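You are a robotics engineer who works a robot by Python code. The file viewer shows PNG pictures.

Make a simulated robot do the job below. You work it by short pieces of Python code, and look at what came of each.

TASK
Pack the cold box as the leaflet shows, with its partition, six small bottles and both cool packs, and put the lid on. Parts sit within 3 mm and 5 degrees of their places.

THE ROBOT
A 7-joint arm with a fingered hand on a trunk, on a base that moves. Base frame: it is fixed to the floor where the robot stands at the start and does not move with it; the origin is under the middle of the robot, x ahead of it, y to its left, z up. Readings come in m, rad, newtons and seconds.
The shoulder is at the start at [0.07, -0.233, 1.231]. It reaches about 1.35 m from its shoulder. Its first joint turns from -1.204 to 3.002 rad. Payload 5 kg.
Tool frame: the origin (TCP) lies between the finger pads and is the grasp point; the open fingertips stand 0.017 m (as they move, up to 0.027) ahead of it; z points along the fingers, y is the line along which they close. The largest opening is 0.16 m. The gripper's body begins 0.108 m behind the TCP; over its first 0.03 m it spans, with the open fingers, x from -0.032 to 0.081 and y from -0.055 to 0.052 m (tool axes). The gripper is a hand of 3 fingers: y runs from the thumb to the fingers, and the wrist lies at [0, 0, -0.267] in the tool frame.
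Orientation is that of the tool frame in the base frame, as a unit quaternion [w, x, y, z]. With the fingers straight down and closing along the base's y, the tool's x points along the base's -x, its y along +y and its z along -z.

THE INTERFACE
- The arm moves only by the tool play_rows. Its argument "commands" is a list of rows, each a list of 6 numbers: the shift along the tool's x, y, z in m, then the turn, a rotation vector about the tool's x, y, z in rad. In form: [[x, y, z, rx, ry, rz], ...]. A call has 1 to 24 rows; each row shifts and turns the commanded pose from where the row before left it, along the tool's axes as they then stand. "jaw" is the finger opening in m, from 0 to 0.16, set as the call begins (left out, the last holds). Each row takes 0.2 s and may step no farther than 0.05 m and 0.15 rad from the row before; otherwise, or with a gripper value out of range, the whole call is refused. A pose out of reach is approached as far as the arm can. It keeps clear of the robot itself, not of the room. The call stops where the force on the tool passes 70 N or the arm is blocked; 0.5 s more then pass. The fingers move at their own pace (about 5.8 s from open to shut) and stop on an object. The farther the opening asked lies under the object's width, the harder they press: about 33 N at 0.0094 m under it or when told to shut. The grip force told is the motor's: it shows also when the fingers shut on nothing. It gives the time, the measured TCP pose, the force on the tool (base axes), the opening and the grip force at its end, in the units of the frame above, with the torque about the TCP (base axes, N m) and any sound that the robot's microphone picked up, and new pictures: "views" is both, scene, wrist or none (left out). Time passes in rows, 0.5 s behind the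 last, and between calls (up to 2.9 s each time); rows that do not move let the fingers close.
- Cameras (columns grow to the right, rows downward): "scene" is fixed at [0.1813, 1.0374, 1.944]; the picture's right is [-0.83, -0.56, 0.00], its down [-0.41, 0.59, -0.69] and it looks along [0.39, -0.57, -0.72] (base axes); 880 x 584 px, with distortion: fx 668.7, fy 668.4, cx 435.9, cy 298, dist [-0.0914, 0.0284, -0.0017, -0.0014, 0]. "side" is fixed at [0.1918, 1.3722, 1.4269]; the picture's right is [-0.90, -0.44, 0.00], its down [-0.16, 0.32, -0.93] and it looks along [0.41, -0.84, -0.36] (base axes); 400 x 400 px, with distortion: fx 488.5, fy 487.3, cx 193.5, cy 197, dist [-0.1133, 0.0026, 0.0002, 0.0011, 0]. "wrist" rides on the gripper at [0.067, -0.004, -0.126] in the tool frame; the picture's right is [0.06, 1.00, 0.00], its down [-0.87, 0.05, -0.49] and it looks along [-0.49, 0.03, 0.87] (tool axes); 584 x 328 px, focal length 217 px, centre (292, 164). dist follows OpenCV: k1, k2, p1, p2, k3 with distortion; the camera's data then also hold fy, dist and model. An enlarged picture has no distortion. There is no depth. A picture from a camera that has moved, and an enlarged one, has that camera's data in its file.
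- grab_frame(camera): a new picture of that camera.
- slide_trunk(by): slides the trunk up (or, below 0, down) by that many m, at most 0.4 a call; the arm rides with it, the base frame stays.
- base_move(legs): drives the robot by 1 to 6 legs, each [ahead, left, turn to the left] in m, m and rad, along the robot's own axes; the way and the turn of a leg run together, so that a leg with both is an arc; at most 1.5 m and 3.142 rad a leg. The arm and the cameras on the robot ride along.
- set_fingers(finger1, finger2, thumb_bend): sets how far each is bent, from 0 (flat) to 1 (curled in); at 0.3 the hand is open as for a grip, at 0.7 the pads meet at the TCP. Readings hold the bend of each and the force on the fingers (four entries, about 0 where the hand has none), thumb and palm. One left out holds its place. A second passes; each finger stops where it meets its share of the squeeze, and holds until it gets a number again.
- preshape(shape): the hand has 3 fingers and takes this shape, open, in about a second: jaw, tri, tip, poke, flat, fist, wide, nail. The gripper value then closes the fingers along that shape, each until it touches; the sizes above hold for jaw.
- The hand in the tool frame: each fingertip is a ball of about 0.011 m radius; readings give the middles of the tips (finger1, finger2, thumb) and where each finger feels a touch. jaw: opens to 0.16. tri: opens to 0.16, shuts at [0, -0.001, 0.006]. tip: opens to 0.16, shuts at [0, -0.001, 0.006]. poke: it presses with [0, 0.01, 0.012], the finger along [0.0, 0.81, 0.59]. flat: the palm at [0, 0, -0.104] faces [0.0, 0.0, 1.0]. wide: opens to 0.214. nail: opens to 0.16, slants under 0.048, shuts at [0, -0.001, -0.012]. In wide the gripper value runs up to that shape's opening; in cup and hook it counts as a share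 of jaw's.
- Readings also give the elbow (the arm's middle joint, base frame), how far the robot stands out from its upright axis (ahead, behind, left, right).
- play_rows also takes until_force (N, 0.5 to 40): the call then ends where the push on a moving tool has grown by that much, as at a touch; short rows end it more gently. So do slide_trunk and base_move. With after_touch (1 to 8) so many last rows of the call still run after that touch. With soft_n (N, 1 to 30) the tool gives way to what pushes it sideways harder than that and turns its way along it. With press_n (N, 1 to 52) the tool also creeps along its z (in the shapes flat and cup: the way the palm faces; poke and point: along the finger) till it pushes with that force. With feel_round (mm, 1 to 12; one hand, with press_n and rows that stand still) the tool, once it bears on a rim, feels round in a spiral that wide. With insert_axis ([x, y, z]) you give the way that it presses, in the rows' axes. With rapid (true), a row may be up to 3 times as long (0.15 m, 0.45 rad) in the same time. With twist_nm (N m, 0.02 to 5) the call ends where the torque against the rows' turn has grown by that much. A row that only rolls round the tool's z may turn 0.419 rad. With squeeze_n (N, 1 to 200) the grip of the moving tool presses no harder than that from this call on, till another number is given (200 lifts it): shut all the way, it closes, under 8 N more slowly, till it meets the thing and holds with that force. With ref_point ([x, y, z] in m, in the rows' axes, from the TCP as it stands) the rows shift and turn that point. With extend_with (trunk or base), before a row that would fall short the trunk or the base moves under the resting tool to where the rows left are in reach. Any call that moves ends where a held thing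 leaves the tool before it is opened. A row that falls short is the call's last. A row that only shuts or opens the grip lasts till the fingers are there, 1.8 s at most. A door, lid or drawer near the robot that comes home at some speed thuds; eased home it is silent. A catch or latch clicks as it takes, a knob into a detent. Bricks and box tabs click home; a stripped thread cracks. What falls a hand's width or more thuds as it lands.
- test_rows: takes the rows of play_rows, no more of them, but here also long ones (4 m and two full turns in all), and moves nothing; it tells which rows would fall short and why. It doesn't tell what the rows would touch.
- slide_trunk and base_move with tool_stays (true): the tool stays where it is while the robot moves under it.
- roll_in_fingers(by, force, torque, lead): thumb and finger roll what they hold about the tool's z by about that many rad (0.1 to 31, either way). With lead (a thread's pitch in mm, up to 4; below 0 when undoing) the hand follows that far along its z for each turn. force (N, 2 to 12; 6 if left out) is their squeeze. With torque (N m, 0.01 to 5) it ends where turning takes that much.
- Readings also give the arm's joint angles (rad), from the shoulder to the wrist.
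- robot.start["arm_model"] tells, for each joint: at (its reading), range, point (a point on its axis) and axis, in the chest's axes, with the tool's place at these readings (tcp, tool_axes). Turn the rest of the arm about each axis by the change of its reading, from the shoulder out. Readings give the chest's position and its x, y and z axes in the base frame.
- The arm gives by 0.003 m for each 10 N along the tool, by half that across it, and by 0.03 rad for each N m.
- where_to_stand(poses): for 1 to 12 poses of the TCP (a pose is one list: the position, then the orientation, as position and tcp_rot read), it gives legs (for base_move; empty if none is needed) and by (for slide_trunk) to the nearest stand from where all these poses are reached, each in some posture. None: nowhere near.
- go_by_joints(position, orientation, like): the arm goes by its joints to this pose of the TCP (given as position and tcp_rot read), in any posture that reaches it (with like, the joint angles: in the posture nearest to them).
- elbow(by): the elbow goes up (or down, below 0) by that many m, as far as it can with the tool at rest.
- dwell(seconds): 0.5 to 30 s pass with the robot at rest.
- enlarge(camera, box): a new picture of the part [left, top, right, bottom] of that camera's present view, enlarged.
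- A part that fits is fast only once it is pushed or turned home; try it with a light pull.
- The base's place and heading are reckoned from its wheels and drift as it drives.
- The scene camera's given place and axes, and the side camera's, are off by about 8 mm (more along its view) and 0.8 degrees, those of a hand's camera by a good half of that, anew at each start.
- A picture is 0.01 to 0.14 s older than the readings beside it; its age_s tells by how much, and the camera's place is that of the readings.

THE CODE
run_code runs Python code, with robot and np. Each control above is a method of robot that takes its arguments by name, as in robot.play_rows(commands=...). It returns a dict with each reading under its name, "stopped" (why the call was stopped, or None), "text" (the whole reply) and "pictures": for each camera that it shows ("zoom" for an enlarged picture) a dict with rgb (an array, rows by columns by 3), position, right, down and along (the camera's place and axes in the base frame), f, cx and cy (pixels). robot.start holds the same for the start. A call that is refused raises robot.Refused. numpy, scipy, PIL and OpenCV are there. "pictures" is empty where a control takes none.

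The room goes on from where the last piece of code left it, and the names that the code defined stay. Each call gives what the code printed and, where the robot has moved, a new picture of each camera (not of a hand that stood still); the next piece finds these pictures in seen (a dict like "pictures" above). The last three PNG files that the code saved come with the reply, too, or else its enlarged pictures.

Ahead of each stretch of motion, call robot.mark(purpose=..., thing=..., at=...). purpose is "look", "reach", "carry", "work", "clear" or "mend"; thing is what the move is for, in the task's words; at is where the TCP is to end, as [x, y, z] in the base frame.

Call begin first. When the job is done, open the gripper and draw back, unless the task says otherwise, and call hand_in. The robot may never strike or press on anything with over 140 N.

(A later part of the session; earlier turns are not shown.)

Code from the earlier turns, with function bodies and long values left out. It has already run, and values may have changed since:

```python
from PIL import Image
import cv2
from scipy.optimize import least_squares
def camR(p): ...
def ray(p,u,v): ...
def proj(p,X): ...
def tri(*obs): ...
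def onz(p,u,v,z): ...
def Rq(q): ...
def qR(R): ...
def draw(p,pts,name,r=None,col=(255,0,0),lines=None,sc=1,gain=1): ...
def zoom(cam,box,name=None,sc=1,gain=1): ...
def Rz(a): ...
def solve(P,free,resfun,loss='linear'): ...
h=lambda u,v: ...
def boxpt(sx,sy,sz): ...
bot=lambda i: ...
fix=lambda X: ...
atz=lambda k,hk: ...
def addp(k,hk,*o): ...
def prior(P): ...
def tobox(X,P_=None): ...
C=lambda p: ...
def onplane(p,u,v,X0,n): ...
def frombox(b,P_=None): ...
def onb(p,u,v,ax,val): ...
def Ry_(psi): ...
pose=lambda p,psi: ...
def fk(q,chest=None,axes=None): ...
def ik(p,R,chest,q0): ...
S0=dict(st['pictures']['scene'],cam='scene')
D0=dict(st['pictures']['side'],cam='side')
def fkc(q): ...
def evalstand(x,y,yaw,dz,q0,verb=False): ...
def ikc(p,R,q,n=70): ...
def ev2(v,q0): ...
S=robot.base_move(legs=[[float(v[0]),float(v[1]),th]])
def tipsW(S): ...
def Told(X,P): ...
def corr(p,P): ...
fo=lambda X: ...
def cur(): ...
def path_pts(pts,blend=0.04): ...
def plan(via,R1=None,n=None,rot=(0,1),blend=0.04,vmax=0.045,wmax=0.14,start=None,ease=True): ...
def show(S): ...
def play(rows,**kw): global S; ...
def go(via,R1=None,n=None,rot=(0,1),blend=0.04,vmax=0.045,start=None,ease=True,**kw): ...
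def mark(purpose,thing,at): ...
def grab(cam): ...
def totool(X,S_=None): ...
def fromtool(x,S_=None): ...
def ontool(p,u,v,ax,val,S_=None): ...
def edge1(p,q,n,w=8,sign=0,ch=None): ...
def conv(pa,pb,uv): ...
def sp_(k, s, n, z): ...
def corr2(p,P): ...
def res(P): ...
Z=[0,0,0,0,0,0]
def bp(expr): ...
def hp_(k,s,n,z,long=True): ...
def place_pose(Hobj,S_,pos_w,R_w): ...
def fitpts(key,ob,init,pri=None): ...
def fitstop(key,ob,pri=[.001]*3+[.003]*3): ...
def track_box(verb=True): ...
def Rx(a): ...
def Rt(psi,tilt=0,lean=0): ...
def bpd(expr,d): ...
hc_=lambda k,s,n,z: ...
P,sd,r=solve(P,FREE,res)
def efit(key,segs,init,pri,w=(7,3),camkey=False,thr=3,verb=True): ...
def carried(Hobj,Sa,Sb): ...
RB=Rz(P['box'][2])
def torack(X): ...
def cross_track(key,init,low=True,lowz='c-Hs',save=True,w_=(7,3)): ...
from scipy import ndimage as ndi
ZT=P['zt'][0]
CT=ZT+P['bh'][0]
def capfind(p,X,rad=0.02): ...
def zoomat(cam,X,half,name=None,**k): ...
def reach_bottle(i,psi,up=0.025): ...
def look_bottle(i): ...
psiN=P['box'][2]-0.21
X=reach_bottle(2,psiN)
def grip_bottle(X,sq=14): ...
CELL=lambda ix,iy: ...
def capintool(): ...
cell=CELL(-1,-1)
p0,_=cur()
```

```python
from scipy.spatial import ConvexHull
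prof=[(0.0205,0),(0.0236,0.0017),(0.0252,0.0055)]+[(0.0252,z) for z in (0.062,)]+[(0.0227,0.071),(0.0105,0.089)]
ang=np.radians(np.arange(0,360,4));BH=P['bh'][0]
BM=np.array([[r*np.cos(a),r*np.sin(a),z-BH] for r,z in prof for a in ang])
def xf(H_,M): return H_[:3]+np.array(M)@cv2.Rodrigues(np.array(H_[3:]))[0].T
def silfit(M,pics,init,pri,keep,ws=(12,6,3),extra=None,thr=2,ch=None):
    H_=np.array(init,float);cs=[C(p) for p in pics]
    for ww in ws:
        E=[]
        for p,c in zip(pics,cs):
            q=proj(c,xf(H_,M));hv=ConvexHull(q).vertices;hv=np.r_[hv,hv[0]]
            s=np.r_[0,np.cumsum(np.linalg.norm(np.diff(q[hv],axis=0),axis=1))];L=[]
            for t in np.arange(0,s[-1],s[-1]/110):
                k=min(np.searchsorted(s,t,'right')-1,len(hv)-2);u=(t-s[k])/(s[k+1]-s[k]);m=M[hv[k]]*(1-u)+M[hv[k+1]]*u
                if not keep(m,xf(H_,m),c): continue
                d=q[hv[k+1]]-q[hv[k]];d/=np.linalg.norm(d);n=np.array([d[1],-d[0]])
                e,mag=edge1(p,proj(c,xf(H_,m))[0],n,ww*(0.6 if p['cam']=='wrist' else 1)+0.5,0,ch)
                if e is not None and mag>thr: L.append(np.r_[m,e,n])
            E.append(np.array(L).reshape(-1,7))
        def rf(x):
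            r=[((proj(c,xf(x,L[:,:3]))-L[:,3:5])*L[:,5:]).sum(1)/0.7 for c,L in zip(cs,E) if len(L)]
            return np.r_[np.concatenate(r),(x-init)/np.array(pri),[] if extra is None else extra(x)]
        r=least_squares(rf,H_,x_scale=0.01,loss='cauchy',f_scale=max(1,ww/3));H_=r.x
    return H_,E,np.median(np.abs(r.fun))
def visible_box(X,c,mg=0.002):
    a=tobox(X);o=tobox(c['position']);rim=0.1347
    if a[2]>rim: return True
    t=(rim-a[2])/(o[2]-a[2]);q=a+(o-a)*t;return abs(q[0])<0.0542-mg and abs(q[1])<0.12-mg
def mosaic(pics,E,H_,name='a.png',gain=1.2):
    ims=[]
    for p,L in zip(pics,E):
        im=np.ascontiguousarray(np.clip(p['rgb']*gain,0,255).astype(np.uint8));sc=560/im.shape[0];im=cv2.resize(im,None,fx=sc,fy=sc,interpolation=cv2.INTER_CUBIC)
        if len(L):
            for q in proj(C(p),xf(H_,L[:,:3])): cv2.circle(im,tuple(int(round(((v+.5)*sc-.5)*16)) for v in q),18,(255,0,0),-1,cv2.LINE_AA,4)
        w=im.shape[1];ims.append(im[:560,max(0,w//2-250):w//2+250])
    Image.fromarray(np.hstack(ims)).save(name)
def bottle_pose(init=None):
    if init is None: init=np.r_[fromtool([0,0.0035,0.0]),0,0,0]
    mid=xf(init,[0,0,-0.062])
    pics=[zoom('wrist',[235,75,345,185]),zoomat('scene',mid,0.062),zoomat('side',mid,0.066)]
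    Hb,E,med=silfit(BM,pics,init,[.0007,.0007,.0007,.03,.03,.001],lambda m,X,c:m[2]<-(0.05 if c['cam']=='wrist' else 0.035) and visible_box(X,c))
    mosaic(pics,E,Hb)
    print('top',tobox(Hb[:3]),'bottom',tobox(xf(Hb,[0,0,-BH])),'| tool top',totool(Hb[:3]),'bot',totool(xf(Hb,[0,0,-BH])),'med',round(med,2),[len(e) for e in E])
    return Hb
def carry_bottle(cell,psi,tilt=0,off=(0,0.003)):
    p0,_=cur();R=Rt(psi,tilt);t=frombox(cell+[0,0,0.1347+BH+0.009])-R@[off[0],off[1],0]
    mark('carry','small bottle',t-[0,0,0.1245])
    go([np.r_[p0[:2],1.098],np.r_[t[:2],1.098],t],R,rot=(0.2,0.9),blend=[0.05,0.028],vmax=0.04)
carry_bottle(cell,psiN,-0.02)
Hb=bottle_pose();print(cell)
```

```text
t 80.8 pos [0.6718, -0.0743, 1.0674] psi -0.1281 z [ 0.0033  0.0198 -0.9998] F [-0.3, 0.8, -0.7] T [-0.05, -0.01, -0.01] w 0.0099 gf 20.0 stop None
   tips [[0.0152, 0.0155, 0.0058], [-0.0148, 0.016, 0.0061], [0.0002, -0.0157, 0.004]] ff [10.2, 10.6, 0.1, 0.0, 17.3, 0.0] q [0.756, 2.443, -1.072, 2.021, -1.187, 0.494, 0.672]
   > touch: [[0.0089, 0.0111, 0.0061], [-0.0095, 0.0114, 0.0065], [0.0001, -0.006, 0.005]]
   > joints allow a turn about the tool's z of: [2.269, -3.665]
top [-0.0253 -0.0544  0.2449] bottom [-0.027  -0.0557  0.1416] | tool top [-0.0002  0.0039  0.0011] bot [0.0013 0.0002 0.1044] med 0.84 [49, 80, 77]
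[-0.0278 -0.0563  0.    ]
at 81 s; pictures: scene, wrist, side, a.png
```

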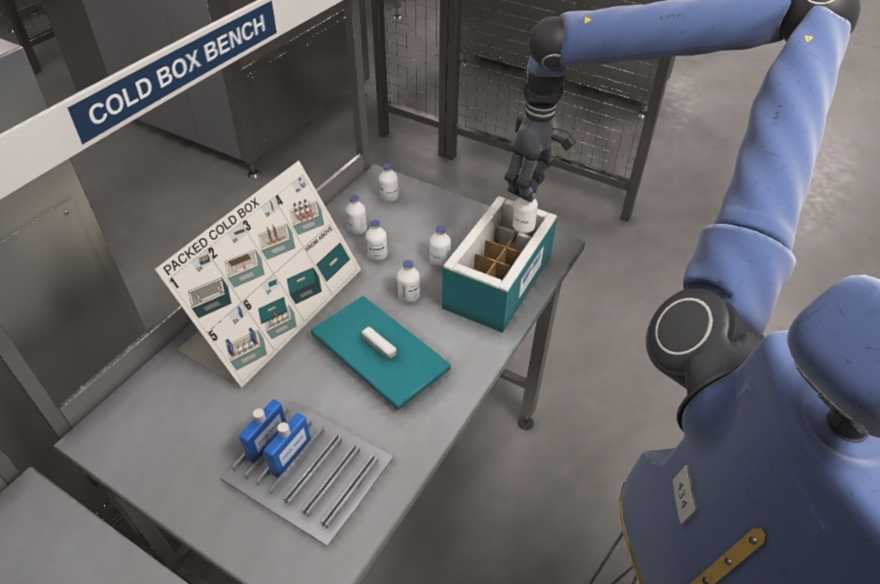

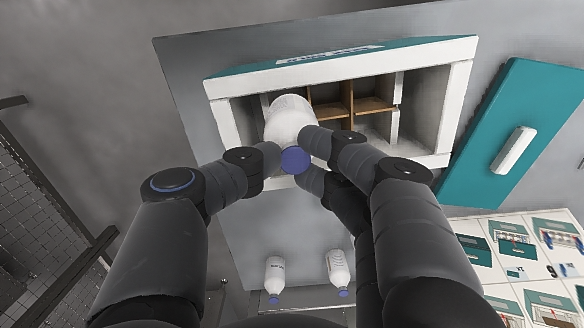

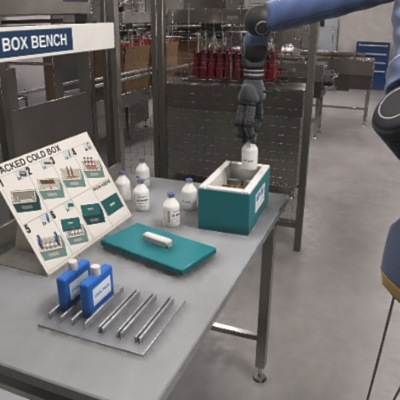

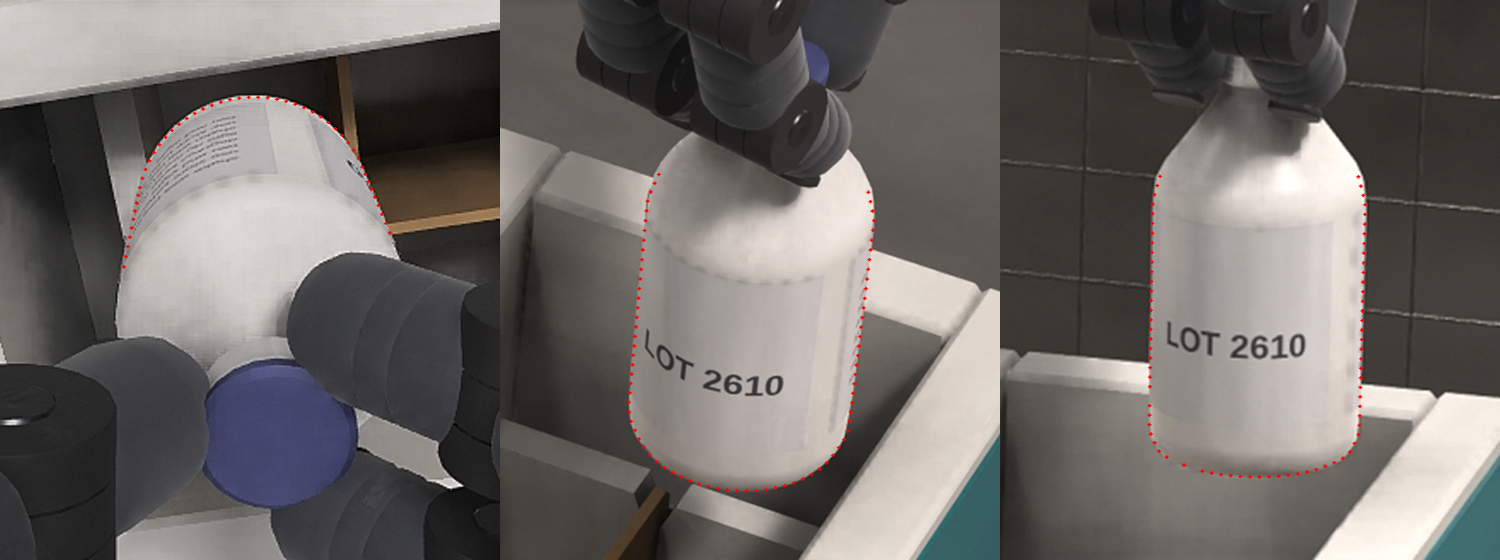

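```python
def upright(Hb):
    ax=cv2.Rodrigues(np.array(Hb[3:]))[0][:,2];rv=np.cross(ax,[0,0,1.]);return rv
def lower_bottle(Hb,cell,zbot,gain=0.7,n=None,force=5,first=0.006):
    p0,R0_=cur();rv=upright(Hb)
    if np.linalg.norm(rv)<0.008: rv=rv*0
    dR=cv2.Rodrigues(rv)[0];b=xf(Hb,[0,0,-BH]);t=frombox(cell+[0,0,zbot])
    t[:2]=b[:2]+gain*(t[:2]-b[:2]);p1=t+dR@(p0-b)
    pm=p1.copy();pm[2]=p0[2]-first;dz=p0[2]-p1[2];n=n or int(np.ceil(dz/0.005))+1
    Sa=S
    go([pm,p1],dR@R0_,n=n,rot=(0,min(1,(first+0.004)/dz+0.5/n)),blend=0.003,ease=False,until_force=force)
    return carried(Hb,Sa,S)
Hi=lower_bottle(Hb,cell,0.096)
Hb=bottle_pose(Hi)
```

```text
t 83.6 pos [0.6687, -0.0799, 1.0217] psi -0.1262 z [ 0.014   0.0312 -0.9994] F [0.1, -0.7, -0.9] T [-0.02, 0.0, 0.0] w 0.0097 gf 20.0 stop None
   tips [[0.0152, 0.0155, 0.0058], [-0.0148, 0.0146, 0.006], [0.0004, -0.0151, 0.0053]] ff [9.9, 11.4, 0.0, 0.0, 17.5, 0.0] q [0.799, 2.416, -1.162, 2.04, -1.134, 0.426, 0.681]
   > touch: [[0.0092, 0.0114, 0.0062], [-0.0089, 0.0099, 0.0065], [0.0, -0.0056, 0.005]]
   > joints allow a turn about the tool's z of: [2.269, -3.84]
top [-0.0282 -0.0585  0.1994] bottom [-0.0269 -0.0578  0.096 ] | tool top [-0.0006  0.0053  0.001 ] bot [-0.0006  0.0028  0.1044] med 0.68 [27, 56, 49]
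at 84 s; pictures: scene, wrist, side, a.png
```

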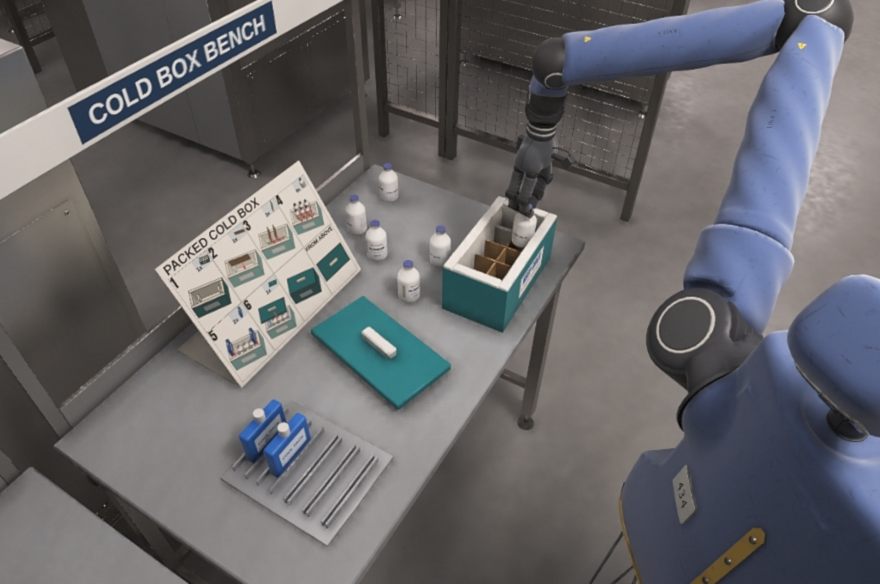

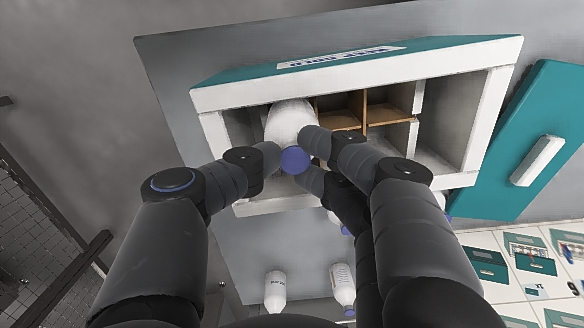

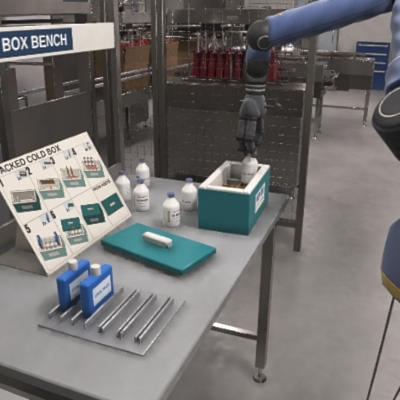

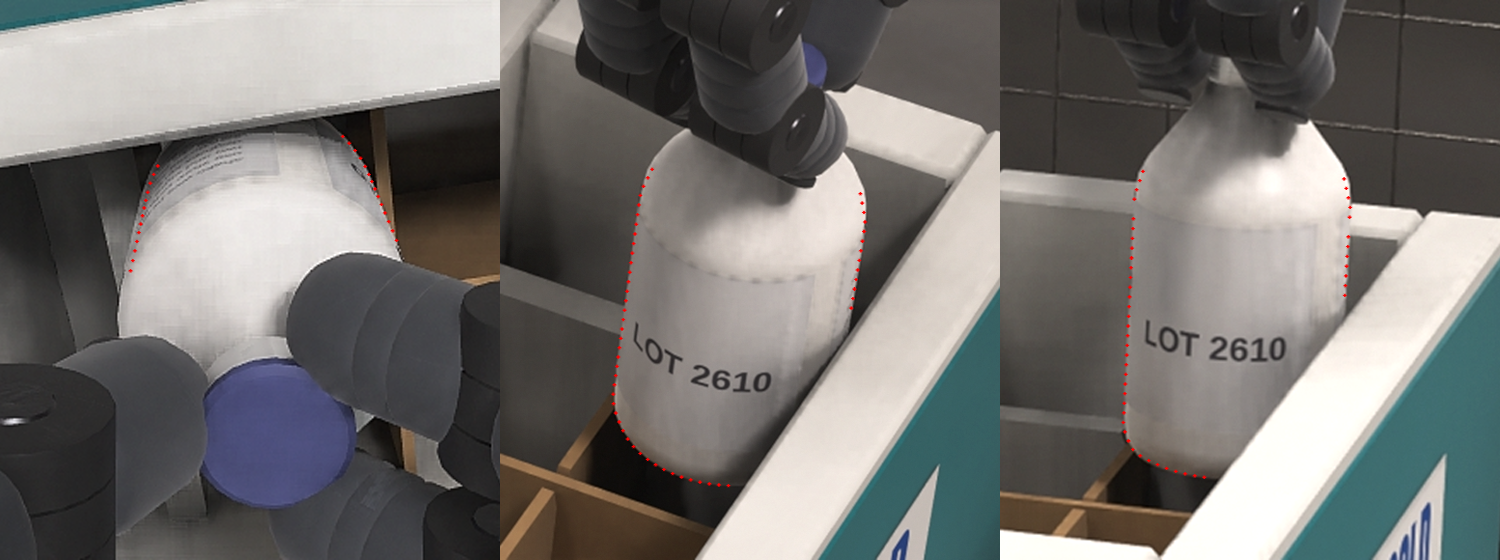

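```python
print(tobox(Hi[:3]),tobox(xf(Hi,[0,0,-BH])))
p0,_=cur();d=RB@np.array([0.0002,0.0022,0])
go([p0+d+[0,0,-0.004],p0+d+[0,0,-0.078]],n=16,blend=0.002,ease=False,until_force=5)
print(tobox(fromtool([0,0.0039,0.001])));f2=capintool()
zoomat('scene',fromtool([0,0,0.02]),0.07,'b.png',gain=1.3);zoomat('side',fromtool([0,0,0]),0.06,'c.png',gain=1.3,sc=2);track_box()
```

```text
[-0.0288 -0.0597  0.1993] [-0.0294 -0.06    0.0959]
t 87.3 pos [0.6689, -0.0778, 0.945] psi -0.1243 z [ 0.0161  0.0331 -0.9993] F [0.7, 1.2, 3.8] T [-0.02, 0.0, -0.03] w 0.0098 gf 20.3 stop None
   tips [[0.0152, 0.0155, 0.0058], [-0.0148, 0.0146, 0.006], [0.0004, -0.0151, 0.0053]] ff [10.5, 12.3, 0.0, 0.0, 18.2, 0.0] q [0.834, 2.347, -1.293, 2.054, -1.051, 0.314, 0.703]
   > touch: [[0.0089, 0.011, 0.0056], [-0.0091, 0.01, 0.0056], [0.0008, -0.0062, 0.0054]]
   > joints allow a turn about the tool's z of: [2.269, -3.84]
[-0.0287 -0.0577  0.1226]
cap px [ 306.1  225.3 6246. ]
box [ 0.6929 -0.0139  0.0854] moved [0.001  0.0002 0.0003] n 12 rms 0.41
at 87 s; pictures: scene, wrist, side, a.png, b.png, c.png
```

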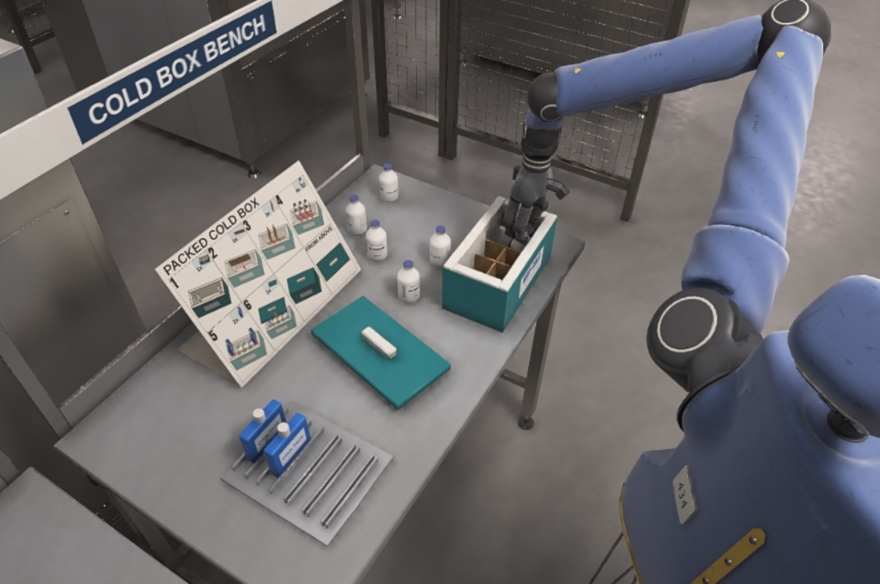

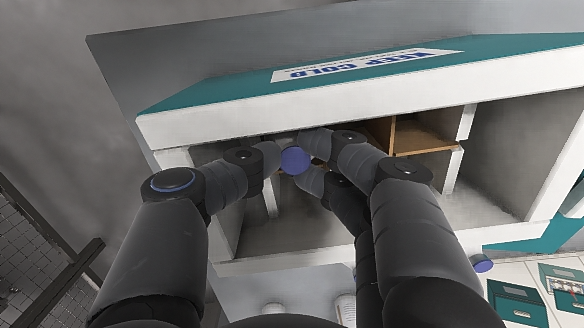

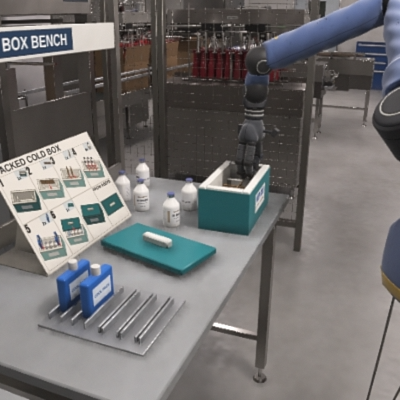

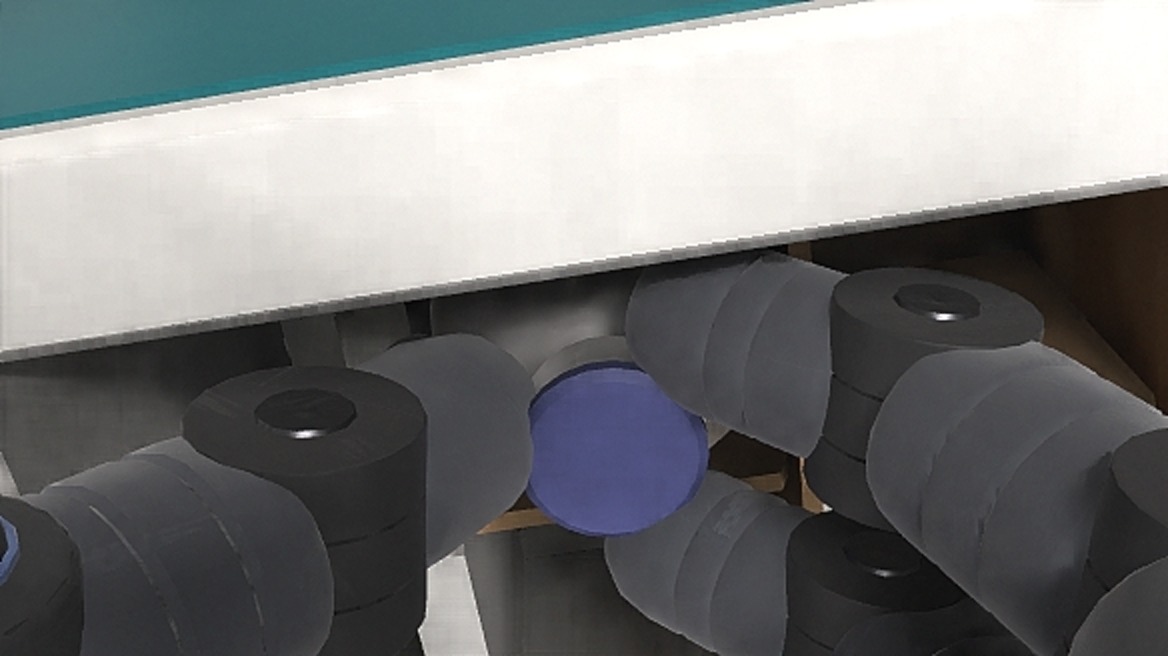

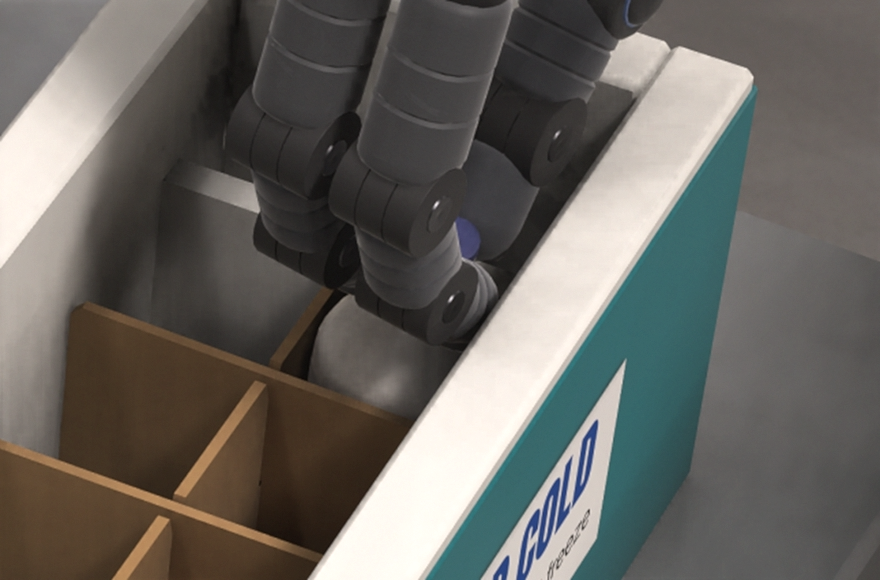

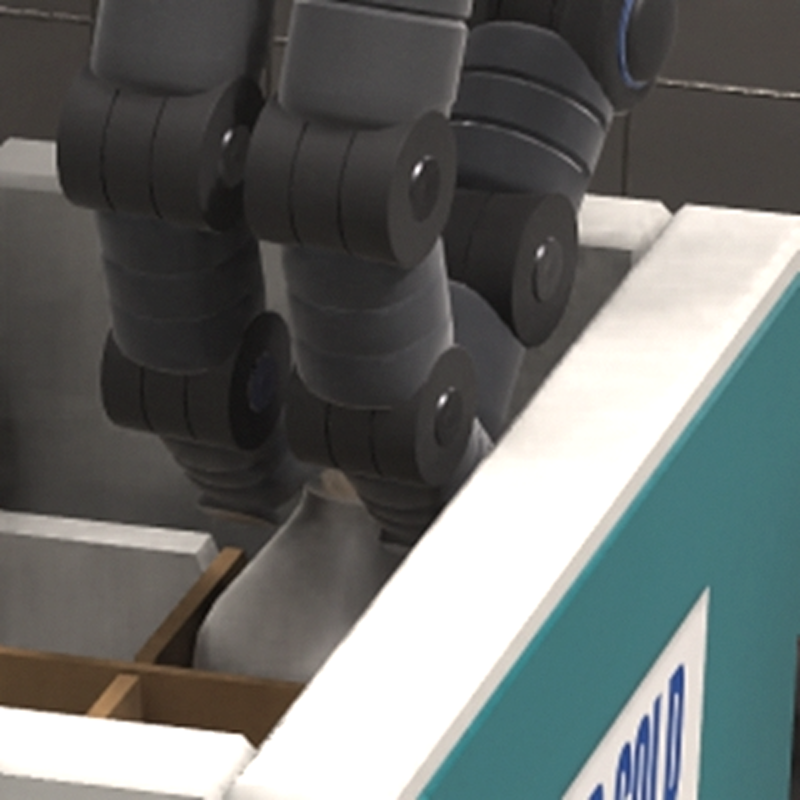

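```python
def release_bottle():
    p0,R=cur();t=p0+[0,0,0.03]+R@[0,0.001,0];mark('clear','small bottle',t)
    play([Z,Z]+plan([t],n=2),jaw=0.026)
def reach_bottle(i,psi):
    p0,_=cur();b=np.r_[P['b%d'%i],CT];R=Rt(psi);g=b-R@[0,0.003,0]
    mark('reach','small bottle',g)
    pre=g+[0,0,0.027];zc=1.005
    go([np.r_[p0[:2],zc],np.r_[pre[:2],zc],pre],R,blend=[0.028,0.04],vmax=0.04,rot=(0.15,0.85),jaw=0.032)
    return look_bottle(i)
def check_cells(cells):
    z=zoom('scene',[465,200,555,290],'b.png',gain=1.3);s=zoom('side',[205,150,270,200])
    for c in cells:
        X=frombox(CELL(*c)+[0,0,0.1214]);f=capfind(z,X,0.012);g=capfind(s,X,0.012)
        print(c,'scene@z',None if f is None else (tobox(onz(C(z),f[0],f[1],X[2]))-CELL(*c),f[2]),'tri',None if (f is None or g is None) else (tobox(tri((C(z),*f[:2]),(C(s),*g[:2]))[0])-CELL(*c),g[2]))
release_bottle()
X=reach_bottle(1,psiN)
track_box();check_cells([(-1,-1)])
```

```text
t 89.8 pos [0.6698, -0.0771, 0.9724] psi -0.1283 z [ 0.016   0.031  -0.9994] F [-0.1, 0.0, -0.7] T [0.01, 0.0, 0.02] w 0.026 gf 0.0 stop None
   tips [[0.0143, 0.0243, 0.0058], [-0.0149, 0.0244, 0.0059], [0.0006, -0.025, 0.006]] ff [0.0, 0.1, 0.0, 0.0, 0.1, 0.0] q [0.819, 2.372, -1.244, 2.051, -1.077, 0.354, 0.698]
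   > joints allow a turn about the tool's z of: [2.269, -3.84]
t 92.6 pos [0.8481, -0.0009, 0.953] psi -0.1241 z [ 0.  0. -1.] F [0.2, 0.6, 0.0] T [0.01, 0.03, -0.01] w 0.0317 gf 0.0 stop None
   tips [[0.0151, 0.0268, 0.0062], [-0.0151, 0.0265, 0.0062], [-0.0001, -0.0283, 0.0056]] ff [0.0, 0.1, 0.0, 0.0, 0.0, 0.1] q [0.534, 2.063, -0.895, 1.765, -1.19, 0.347, 0.77]
   > joints allow a turn about the tool's z of: [2.269, -4.363]
cap [0.8496 0.0017 0.9237] model [0.8498 0.0009 0.9249] tool [-0.0012  0.0028  0.0293] area 5140
box [ 0.693  -0.0138  0.0862] moved [0.0011 0.0003 0.0011] n 12 rms 0.33
(-1, -1) scene@z (array([ 0.0023, -0.0009,  0.1214]), 2168) tri (array([0.0019, 0.0002, 0.1224]), 526)
at 93 s; pictures: scene, wrist, side, a.png, b.png
```

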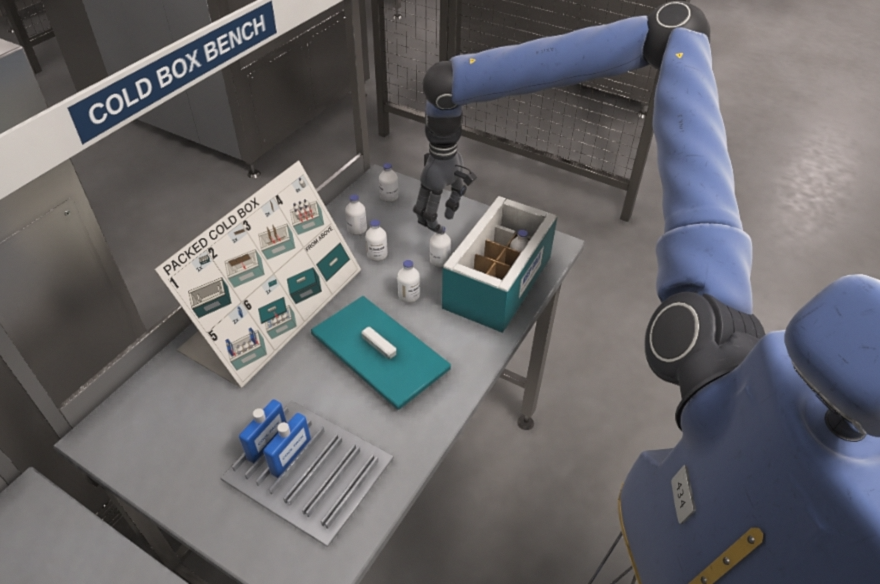

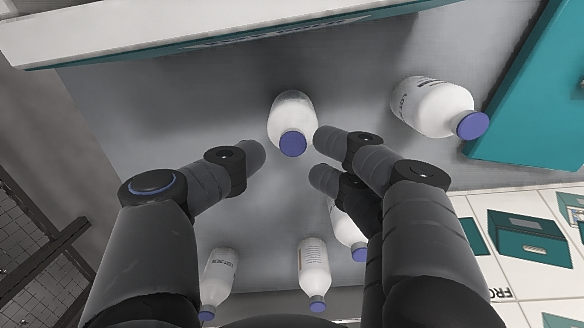

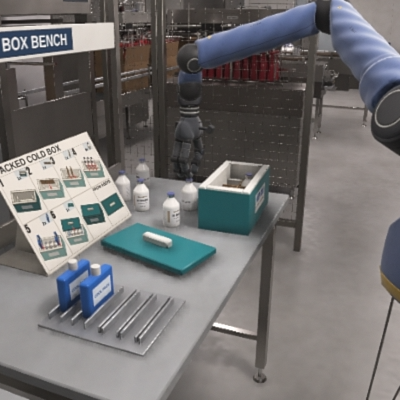

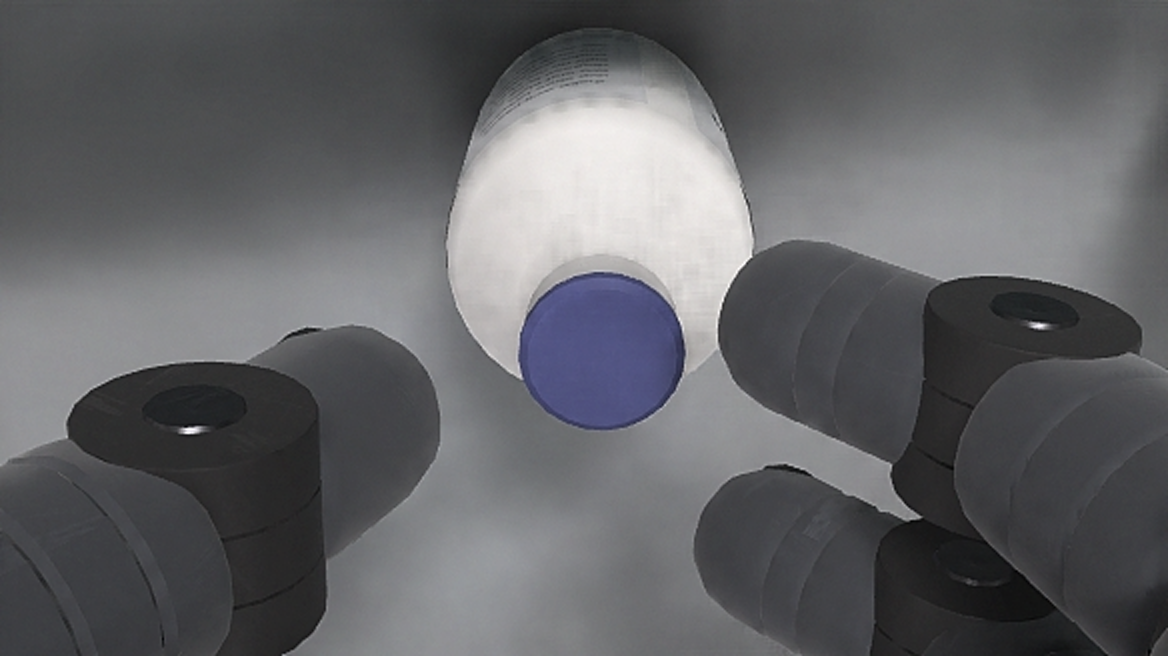

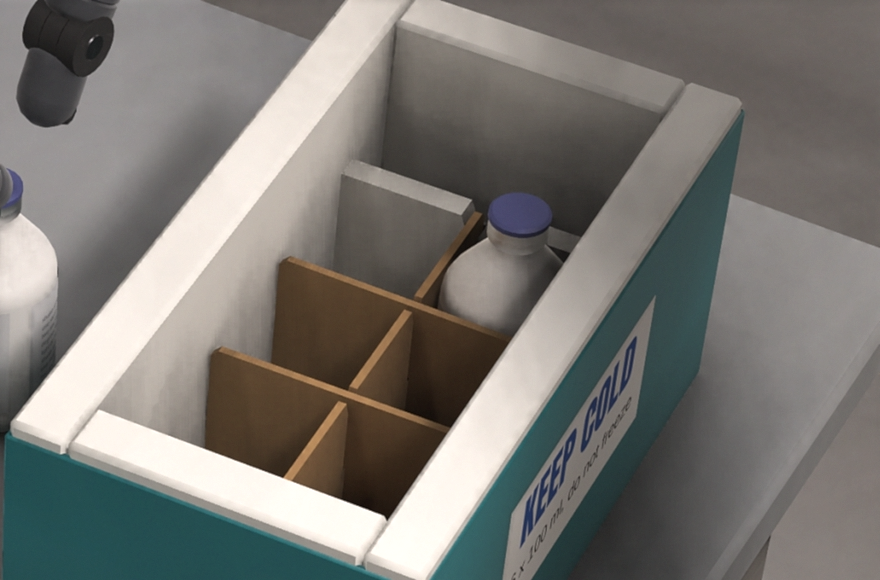

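```python
def bottle_pose(init=None):
    ws=(12,6,3) if init is None else (4,3)
    if init is None: init=np.r_[fromtool([0,0.0039,0.001]),0,0,0]
    mid=xf(init,[0,0,-0.062])
    pics=[zoom('wrist',[235,75,345,185]),zoomat('scene',mid,0.062),zoomat('side',mid,0.066)]
    Hb,E,med=silfit(BM,pics,init,[.0005,.0005,.0007,.03,.03,.001],lambda m,X,c:m[2]<-(0.045 if c['cam']=='wrist' else 0.035) and visible_box(X,c),ws=ws)
    mosaic(pics,E,Hb)
    print('top',tobox(Hb[:3]),'bottom',tobox(xf(Hb,[0,0,-BH])),'| tool top',totool(Hb[:3]),'bot',totool(xf(Hb,[0,0,-BH])),'med',round(med,2),[len(e) for e in E])
    return Hb
def held(): 
    f=S['finger forces'];return min(f[0],f[1],f[4])>3 and 0.007<S['gripper_width']<0.014
cell=CELL(-1,0)
if grip_bottle(X,20) and held():
    carry_bottle(cell,psiN,-0.028);Hb=bottle_pose();print(cell)
```

```text
t 93.7 pos [0.8496, -0.0033, 0.9247] psi -0.1241 z [ 0.  0. -1.] F [-0.6, 0.4, -0.5] T [0.02, 0.02, 0.0] w 0.0263 gf 0.0 stop None
   tips [[0.0161, 0.0232, 0.007], [-0.015, 0.024, 0.0066], [-0.0002, -0.0253, 0.0058]] ff [0.0, 0.1, 0.0, 0.0, 0.1, 0.1] q [0.536, 2.04, -0.934, 1.761, -1.155, 0.323, 0.775]
   > joints allow a turn about the tool's z of: [2.269, -4.363]
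cap in tool [0.0006 0.005  0.001 ]
t 95.3 pos [0.8496, -0.003, 0.9244] psi -0.1241 z [ 0.  0. -1.] F [-0.7, -0.3, -0.4] T [0.04, 0.0, -0.02] w 0.0107 gf 19.9 stop None
   tips [[0.0145, 0.0167, 0.0061], [-0.0152, 0.0131, 0.0065], [0.0005, -0.0163, 0.0037]] ff [12.0, 9.8, 0.0, 0.0, 17.5, 0.0] q [0.538, 2.04, -0.934, 1.763, -1.154, 0.323, 0.777]
   > mean force: [0.09, -0.1, 0.1]
   > touch: [[0.0092, 0.0117, 0.0063], [-0.0082, 0.0089, 0.0057], [0.0009, -0.0073, 0.0045]]
   > joints allow a turn about the tool's z of: [2.269, -4.363]
t 98.8 pos [0.668, -0.0183, 1.0682] psi -0.1261 z [ 0.0019  0.0299 -0.9996] F [0.3, 0.3, -1.0] T [0.01, -0.01, 0.03] w 0.0107 gf 19.4 stop None
   tips [[0.0145, 0.0167, 0.0061], [-0.0152, 0.0131, 0.0065], [0.0005, -0.0163, 0.0037]] ff [12.1, 9.5, 0.1, 0.0, 17.4, 0.0] q [0.749, 2.428, -0.997, 2.108, -1.19, 0.492, 0.796]
   > touch: [[0.01, 0.0115, 0.0061], [-0.0083, 0.0081, 0.006], [0.0008, -0.0072, 0.004]]
   > joints allow a turn about the tool's z of: [2.269, -3.84]
top [-0.0264  0.0021  0.2473] bottom [-0.0266  0.0015  0.1439] | tool top [ 0.002   0.0041 -0.0004] bot [0.0019 0.0004 0.1029] med 0.71 [51, 80, 78]
[-0.0278 -0.0005  0.    ]
at 99 s; pictures: scene, wrist, side, a.png
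```

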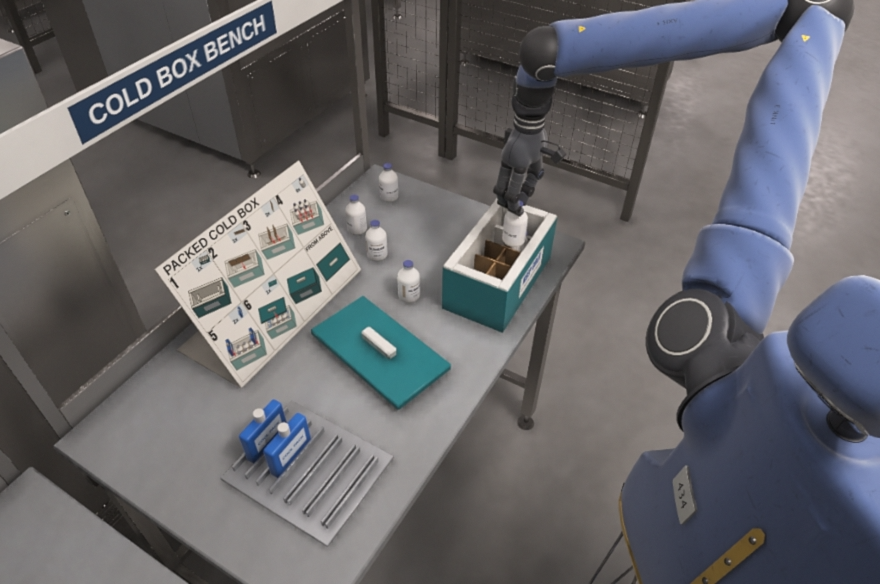

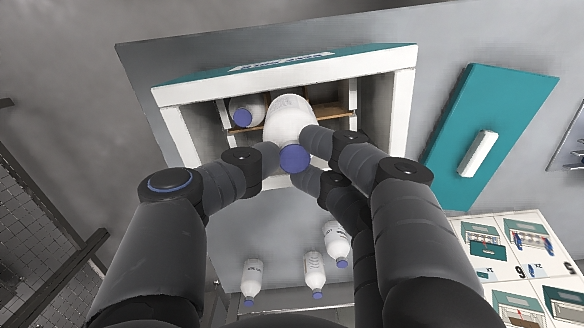

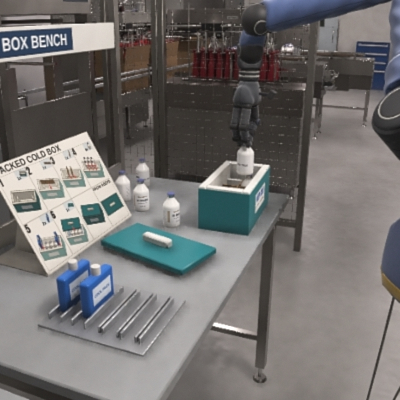

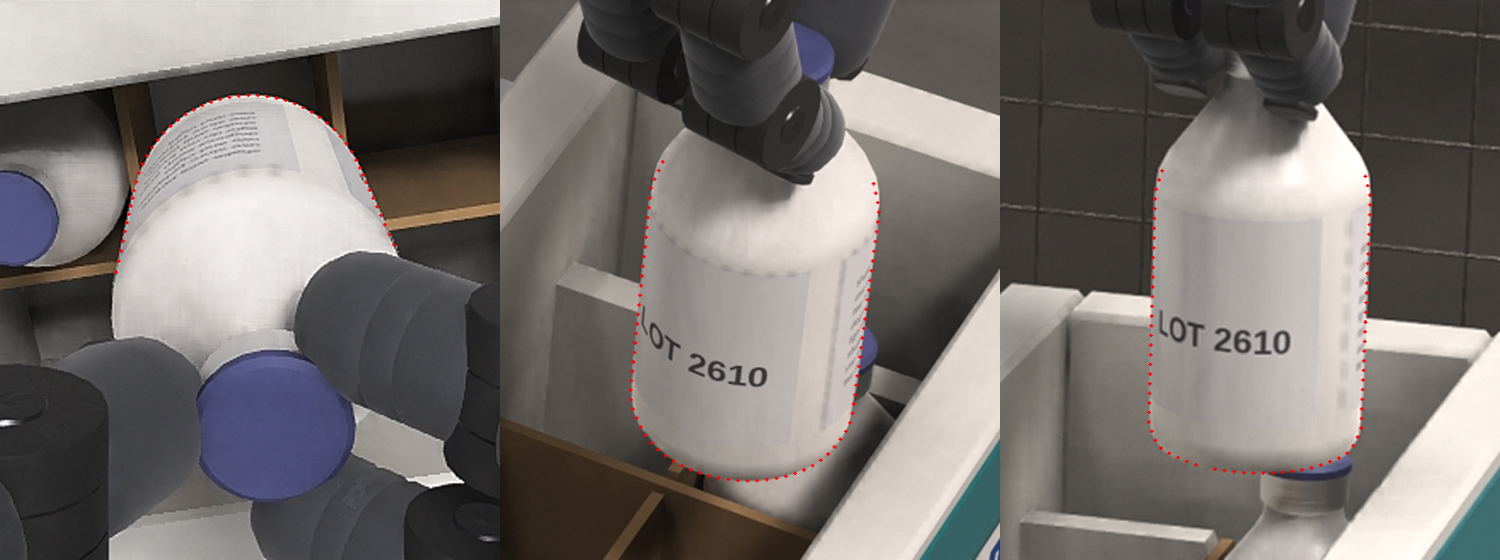

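```python
def insert_bottle(Hb,cell,g1=0.55):
    Hi=lower_bottle(Hb,cell,0.097,gain=g1)
    if S['stopped']: bottle_pose(Hi);return False
    H2=bottle_pose(Hi)
    b=(tobox(xf(H2,[0,0,-0.07]))+tobox(xf(Hi,[0,0,-0.07])))/2;e=(cell-b)[:2];zb=(tobox(xf(H2,[0,0,-BH]))[2]+tobox(xf(Hi,[0,0,-BH]))[2])/2
    print('err',e,'zb',zb)
    if np.abs(e).max()>0.004: return False
    d=Rz(P['box'][2])@np.r_[np.where(np.abs(e)>0.0008,0.6*e,0),0];p0,_=cur();Sa=S
    go([p0+d+[0,0,-0.004],p0+d+[0,0,-(zb-0.0183)]],n=16,blend=0.002,ease=False,until_force=5)
    top=tobox(carried(H2,Sa,S)[:3]);print('top',top);zoom('wrist',[200,70,400,200],'c.png',sc=2,gain=1.3)
    zoomat('scene',fromtool([0,0,0.02]),0.08,'b.png',gain=1.3);track_box()
    return top[2]<0.1245
print(insert_bottle(Hb,cell))
```

```text
t 101.4 pos [0.6662, -0.019, 1.0214] psi -0.1261 z [ 0.0019  0.0299 -0.9996] F [1.2, -0.6, -1.9] T [0.0, -0.03, 0.02] w 0.0103 gf 20.7 stop None
   tips [[0.0145, 0.0167, 0.0061], [-0.0152, 0.0131, 0.0065], [0.0005, -0.0163, 0.0037]] ff [13.0, 9.1, 0.1, 0.0, 17.6, 0.0] q [0.773, 2.388, -1.079, 2.128, -1.145, 0.415, 0.812]
   > touch: [[0.0101, 0.0102, 0.0064], [-0.0078, 0.0093, 0.0056], [0.0008, -0.007, 0.0032]]
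   > joints allow a turn about the tool's z of: [2.094, -3.84]
top [-0.0271  0.0011  0.2006] bottom [-0.0279 -0.0001  0.0972] | tool top [ 0.0008  0.0039 -0.0005] bot [ 0.0011 -0.0005  0.1028] med 0.72 [29, 56, 45]
err [ 0.0002 -0.0012] zb 0.09713340093147599
t 105.1 pos [0.6647, -0.018, 0.9441] psi -0.1261 z [ 0.0019  0.0299 -0.9996] F [0.0, 0.3, 1.7] T [0.0, 0.01, 0.0] w 0.0105 gf 19.5 stop None
   tips [[0.015, 0.0165, 0.0061], [-0.0152, 0.0131, 0.0065], [0.0005, -0.0163, 0.0037]] ff [13.7, 9.2, 0.1, 0.0, 18.2, 0.0] q [0.799, 2.318, -1.216, 2.143, -1.063, 0.291, 0.833]
   > touch: [[0.0099, 0.0108, 0.0059], [-0.0074, 0.0085, 0.0064], [0.0001, -0.0064, 0.0039]]
   > joints allow a turn about the tool's z of: [2.094, -3.84]
top [-0.0285  0.0022  0.1233]
box [ 0.693  -0.0139  0.0857] moved [0.0011 0.0002 0.0006] n 12 rms 0.39
True
at 105 s; pictures: scene, wrist, side, a.png, c.png, b.png
```

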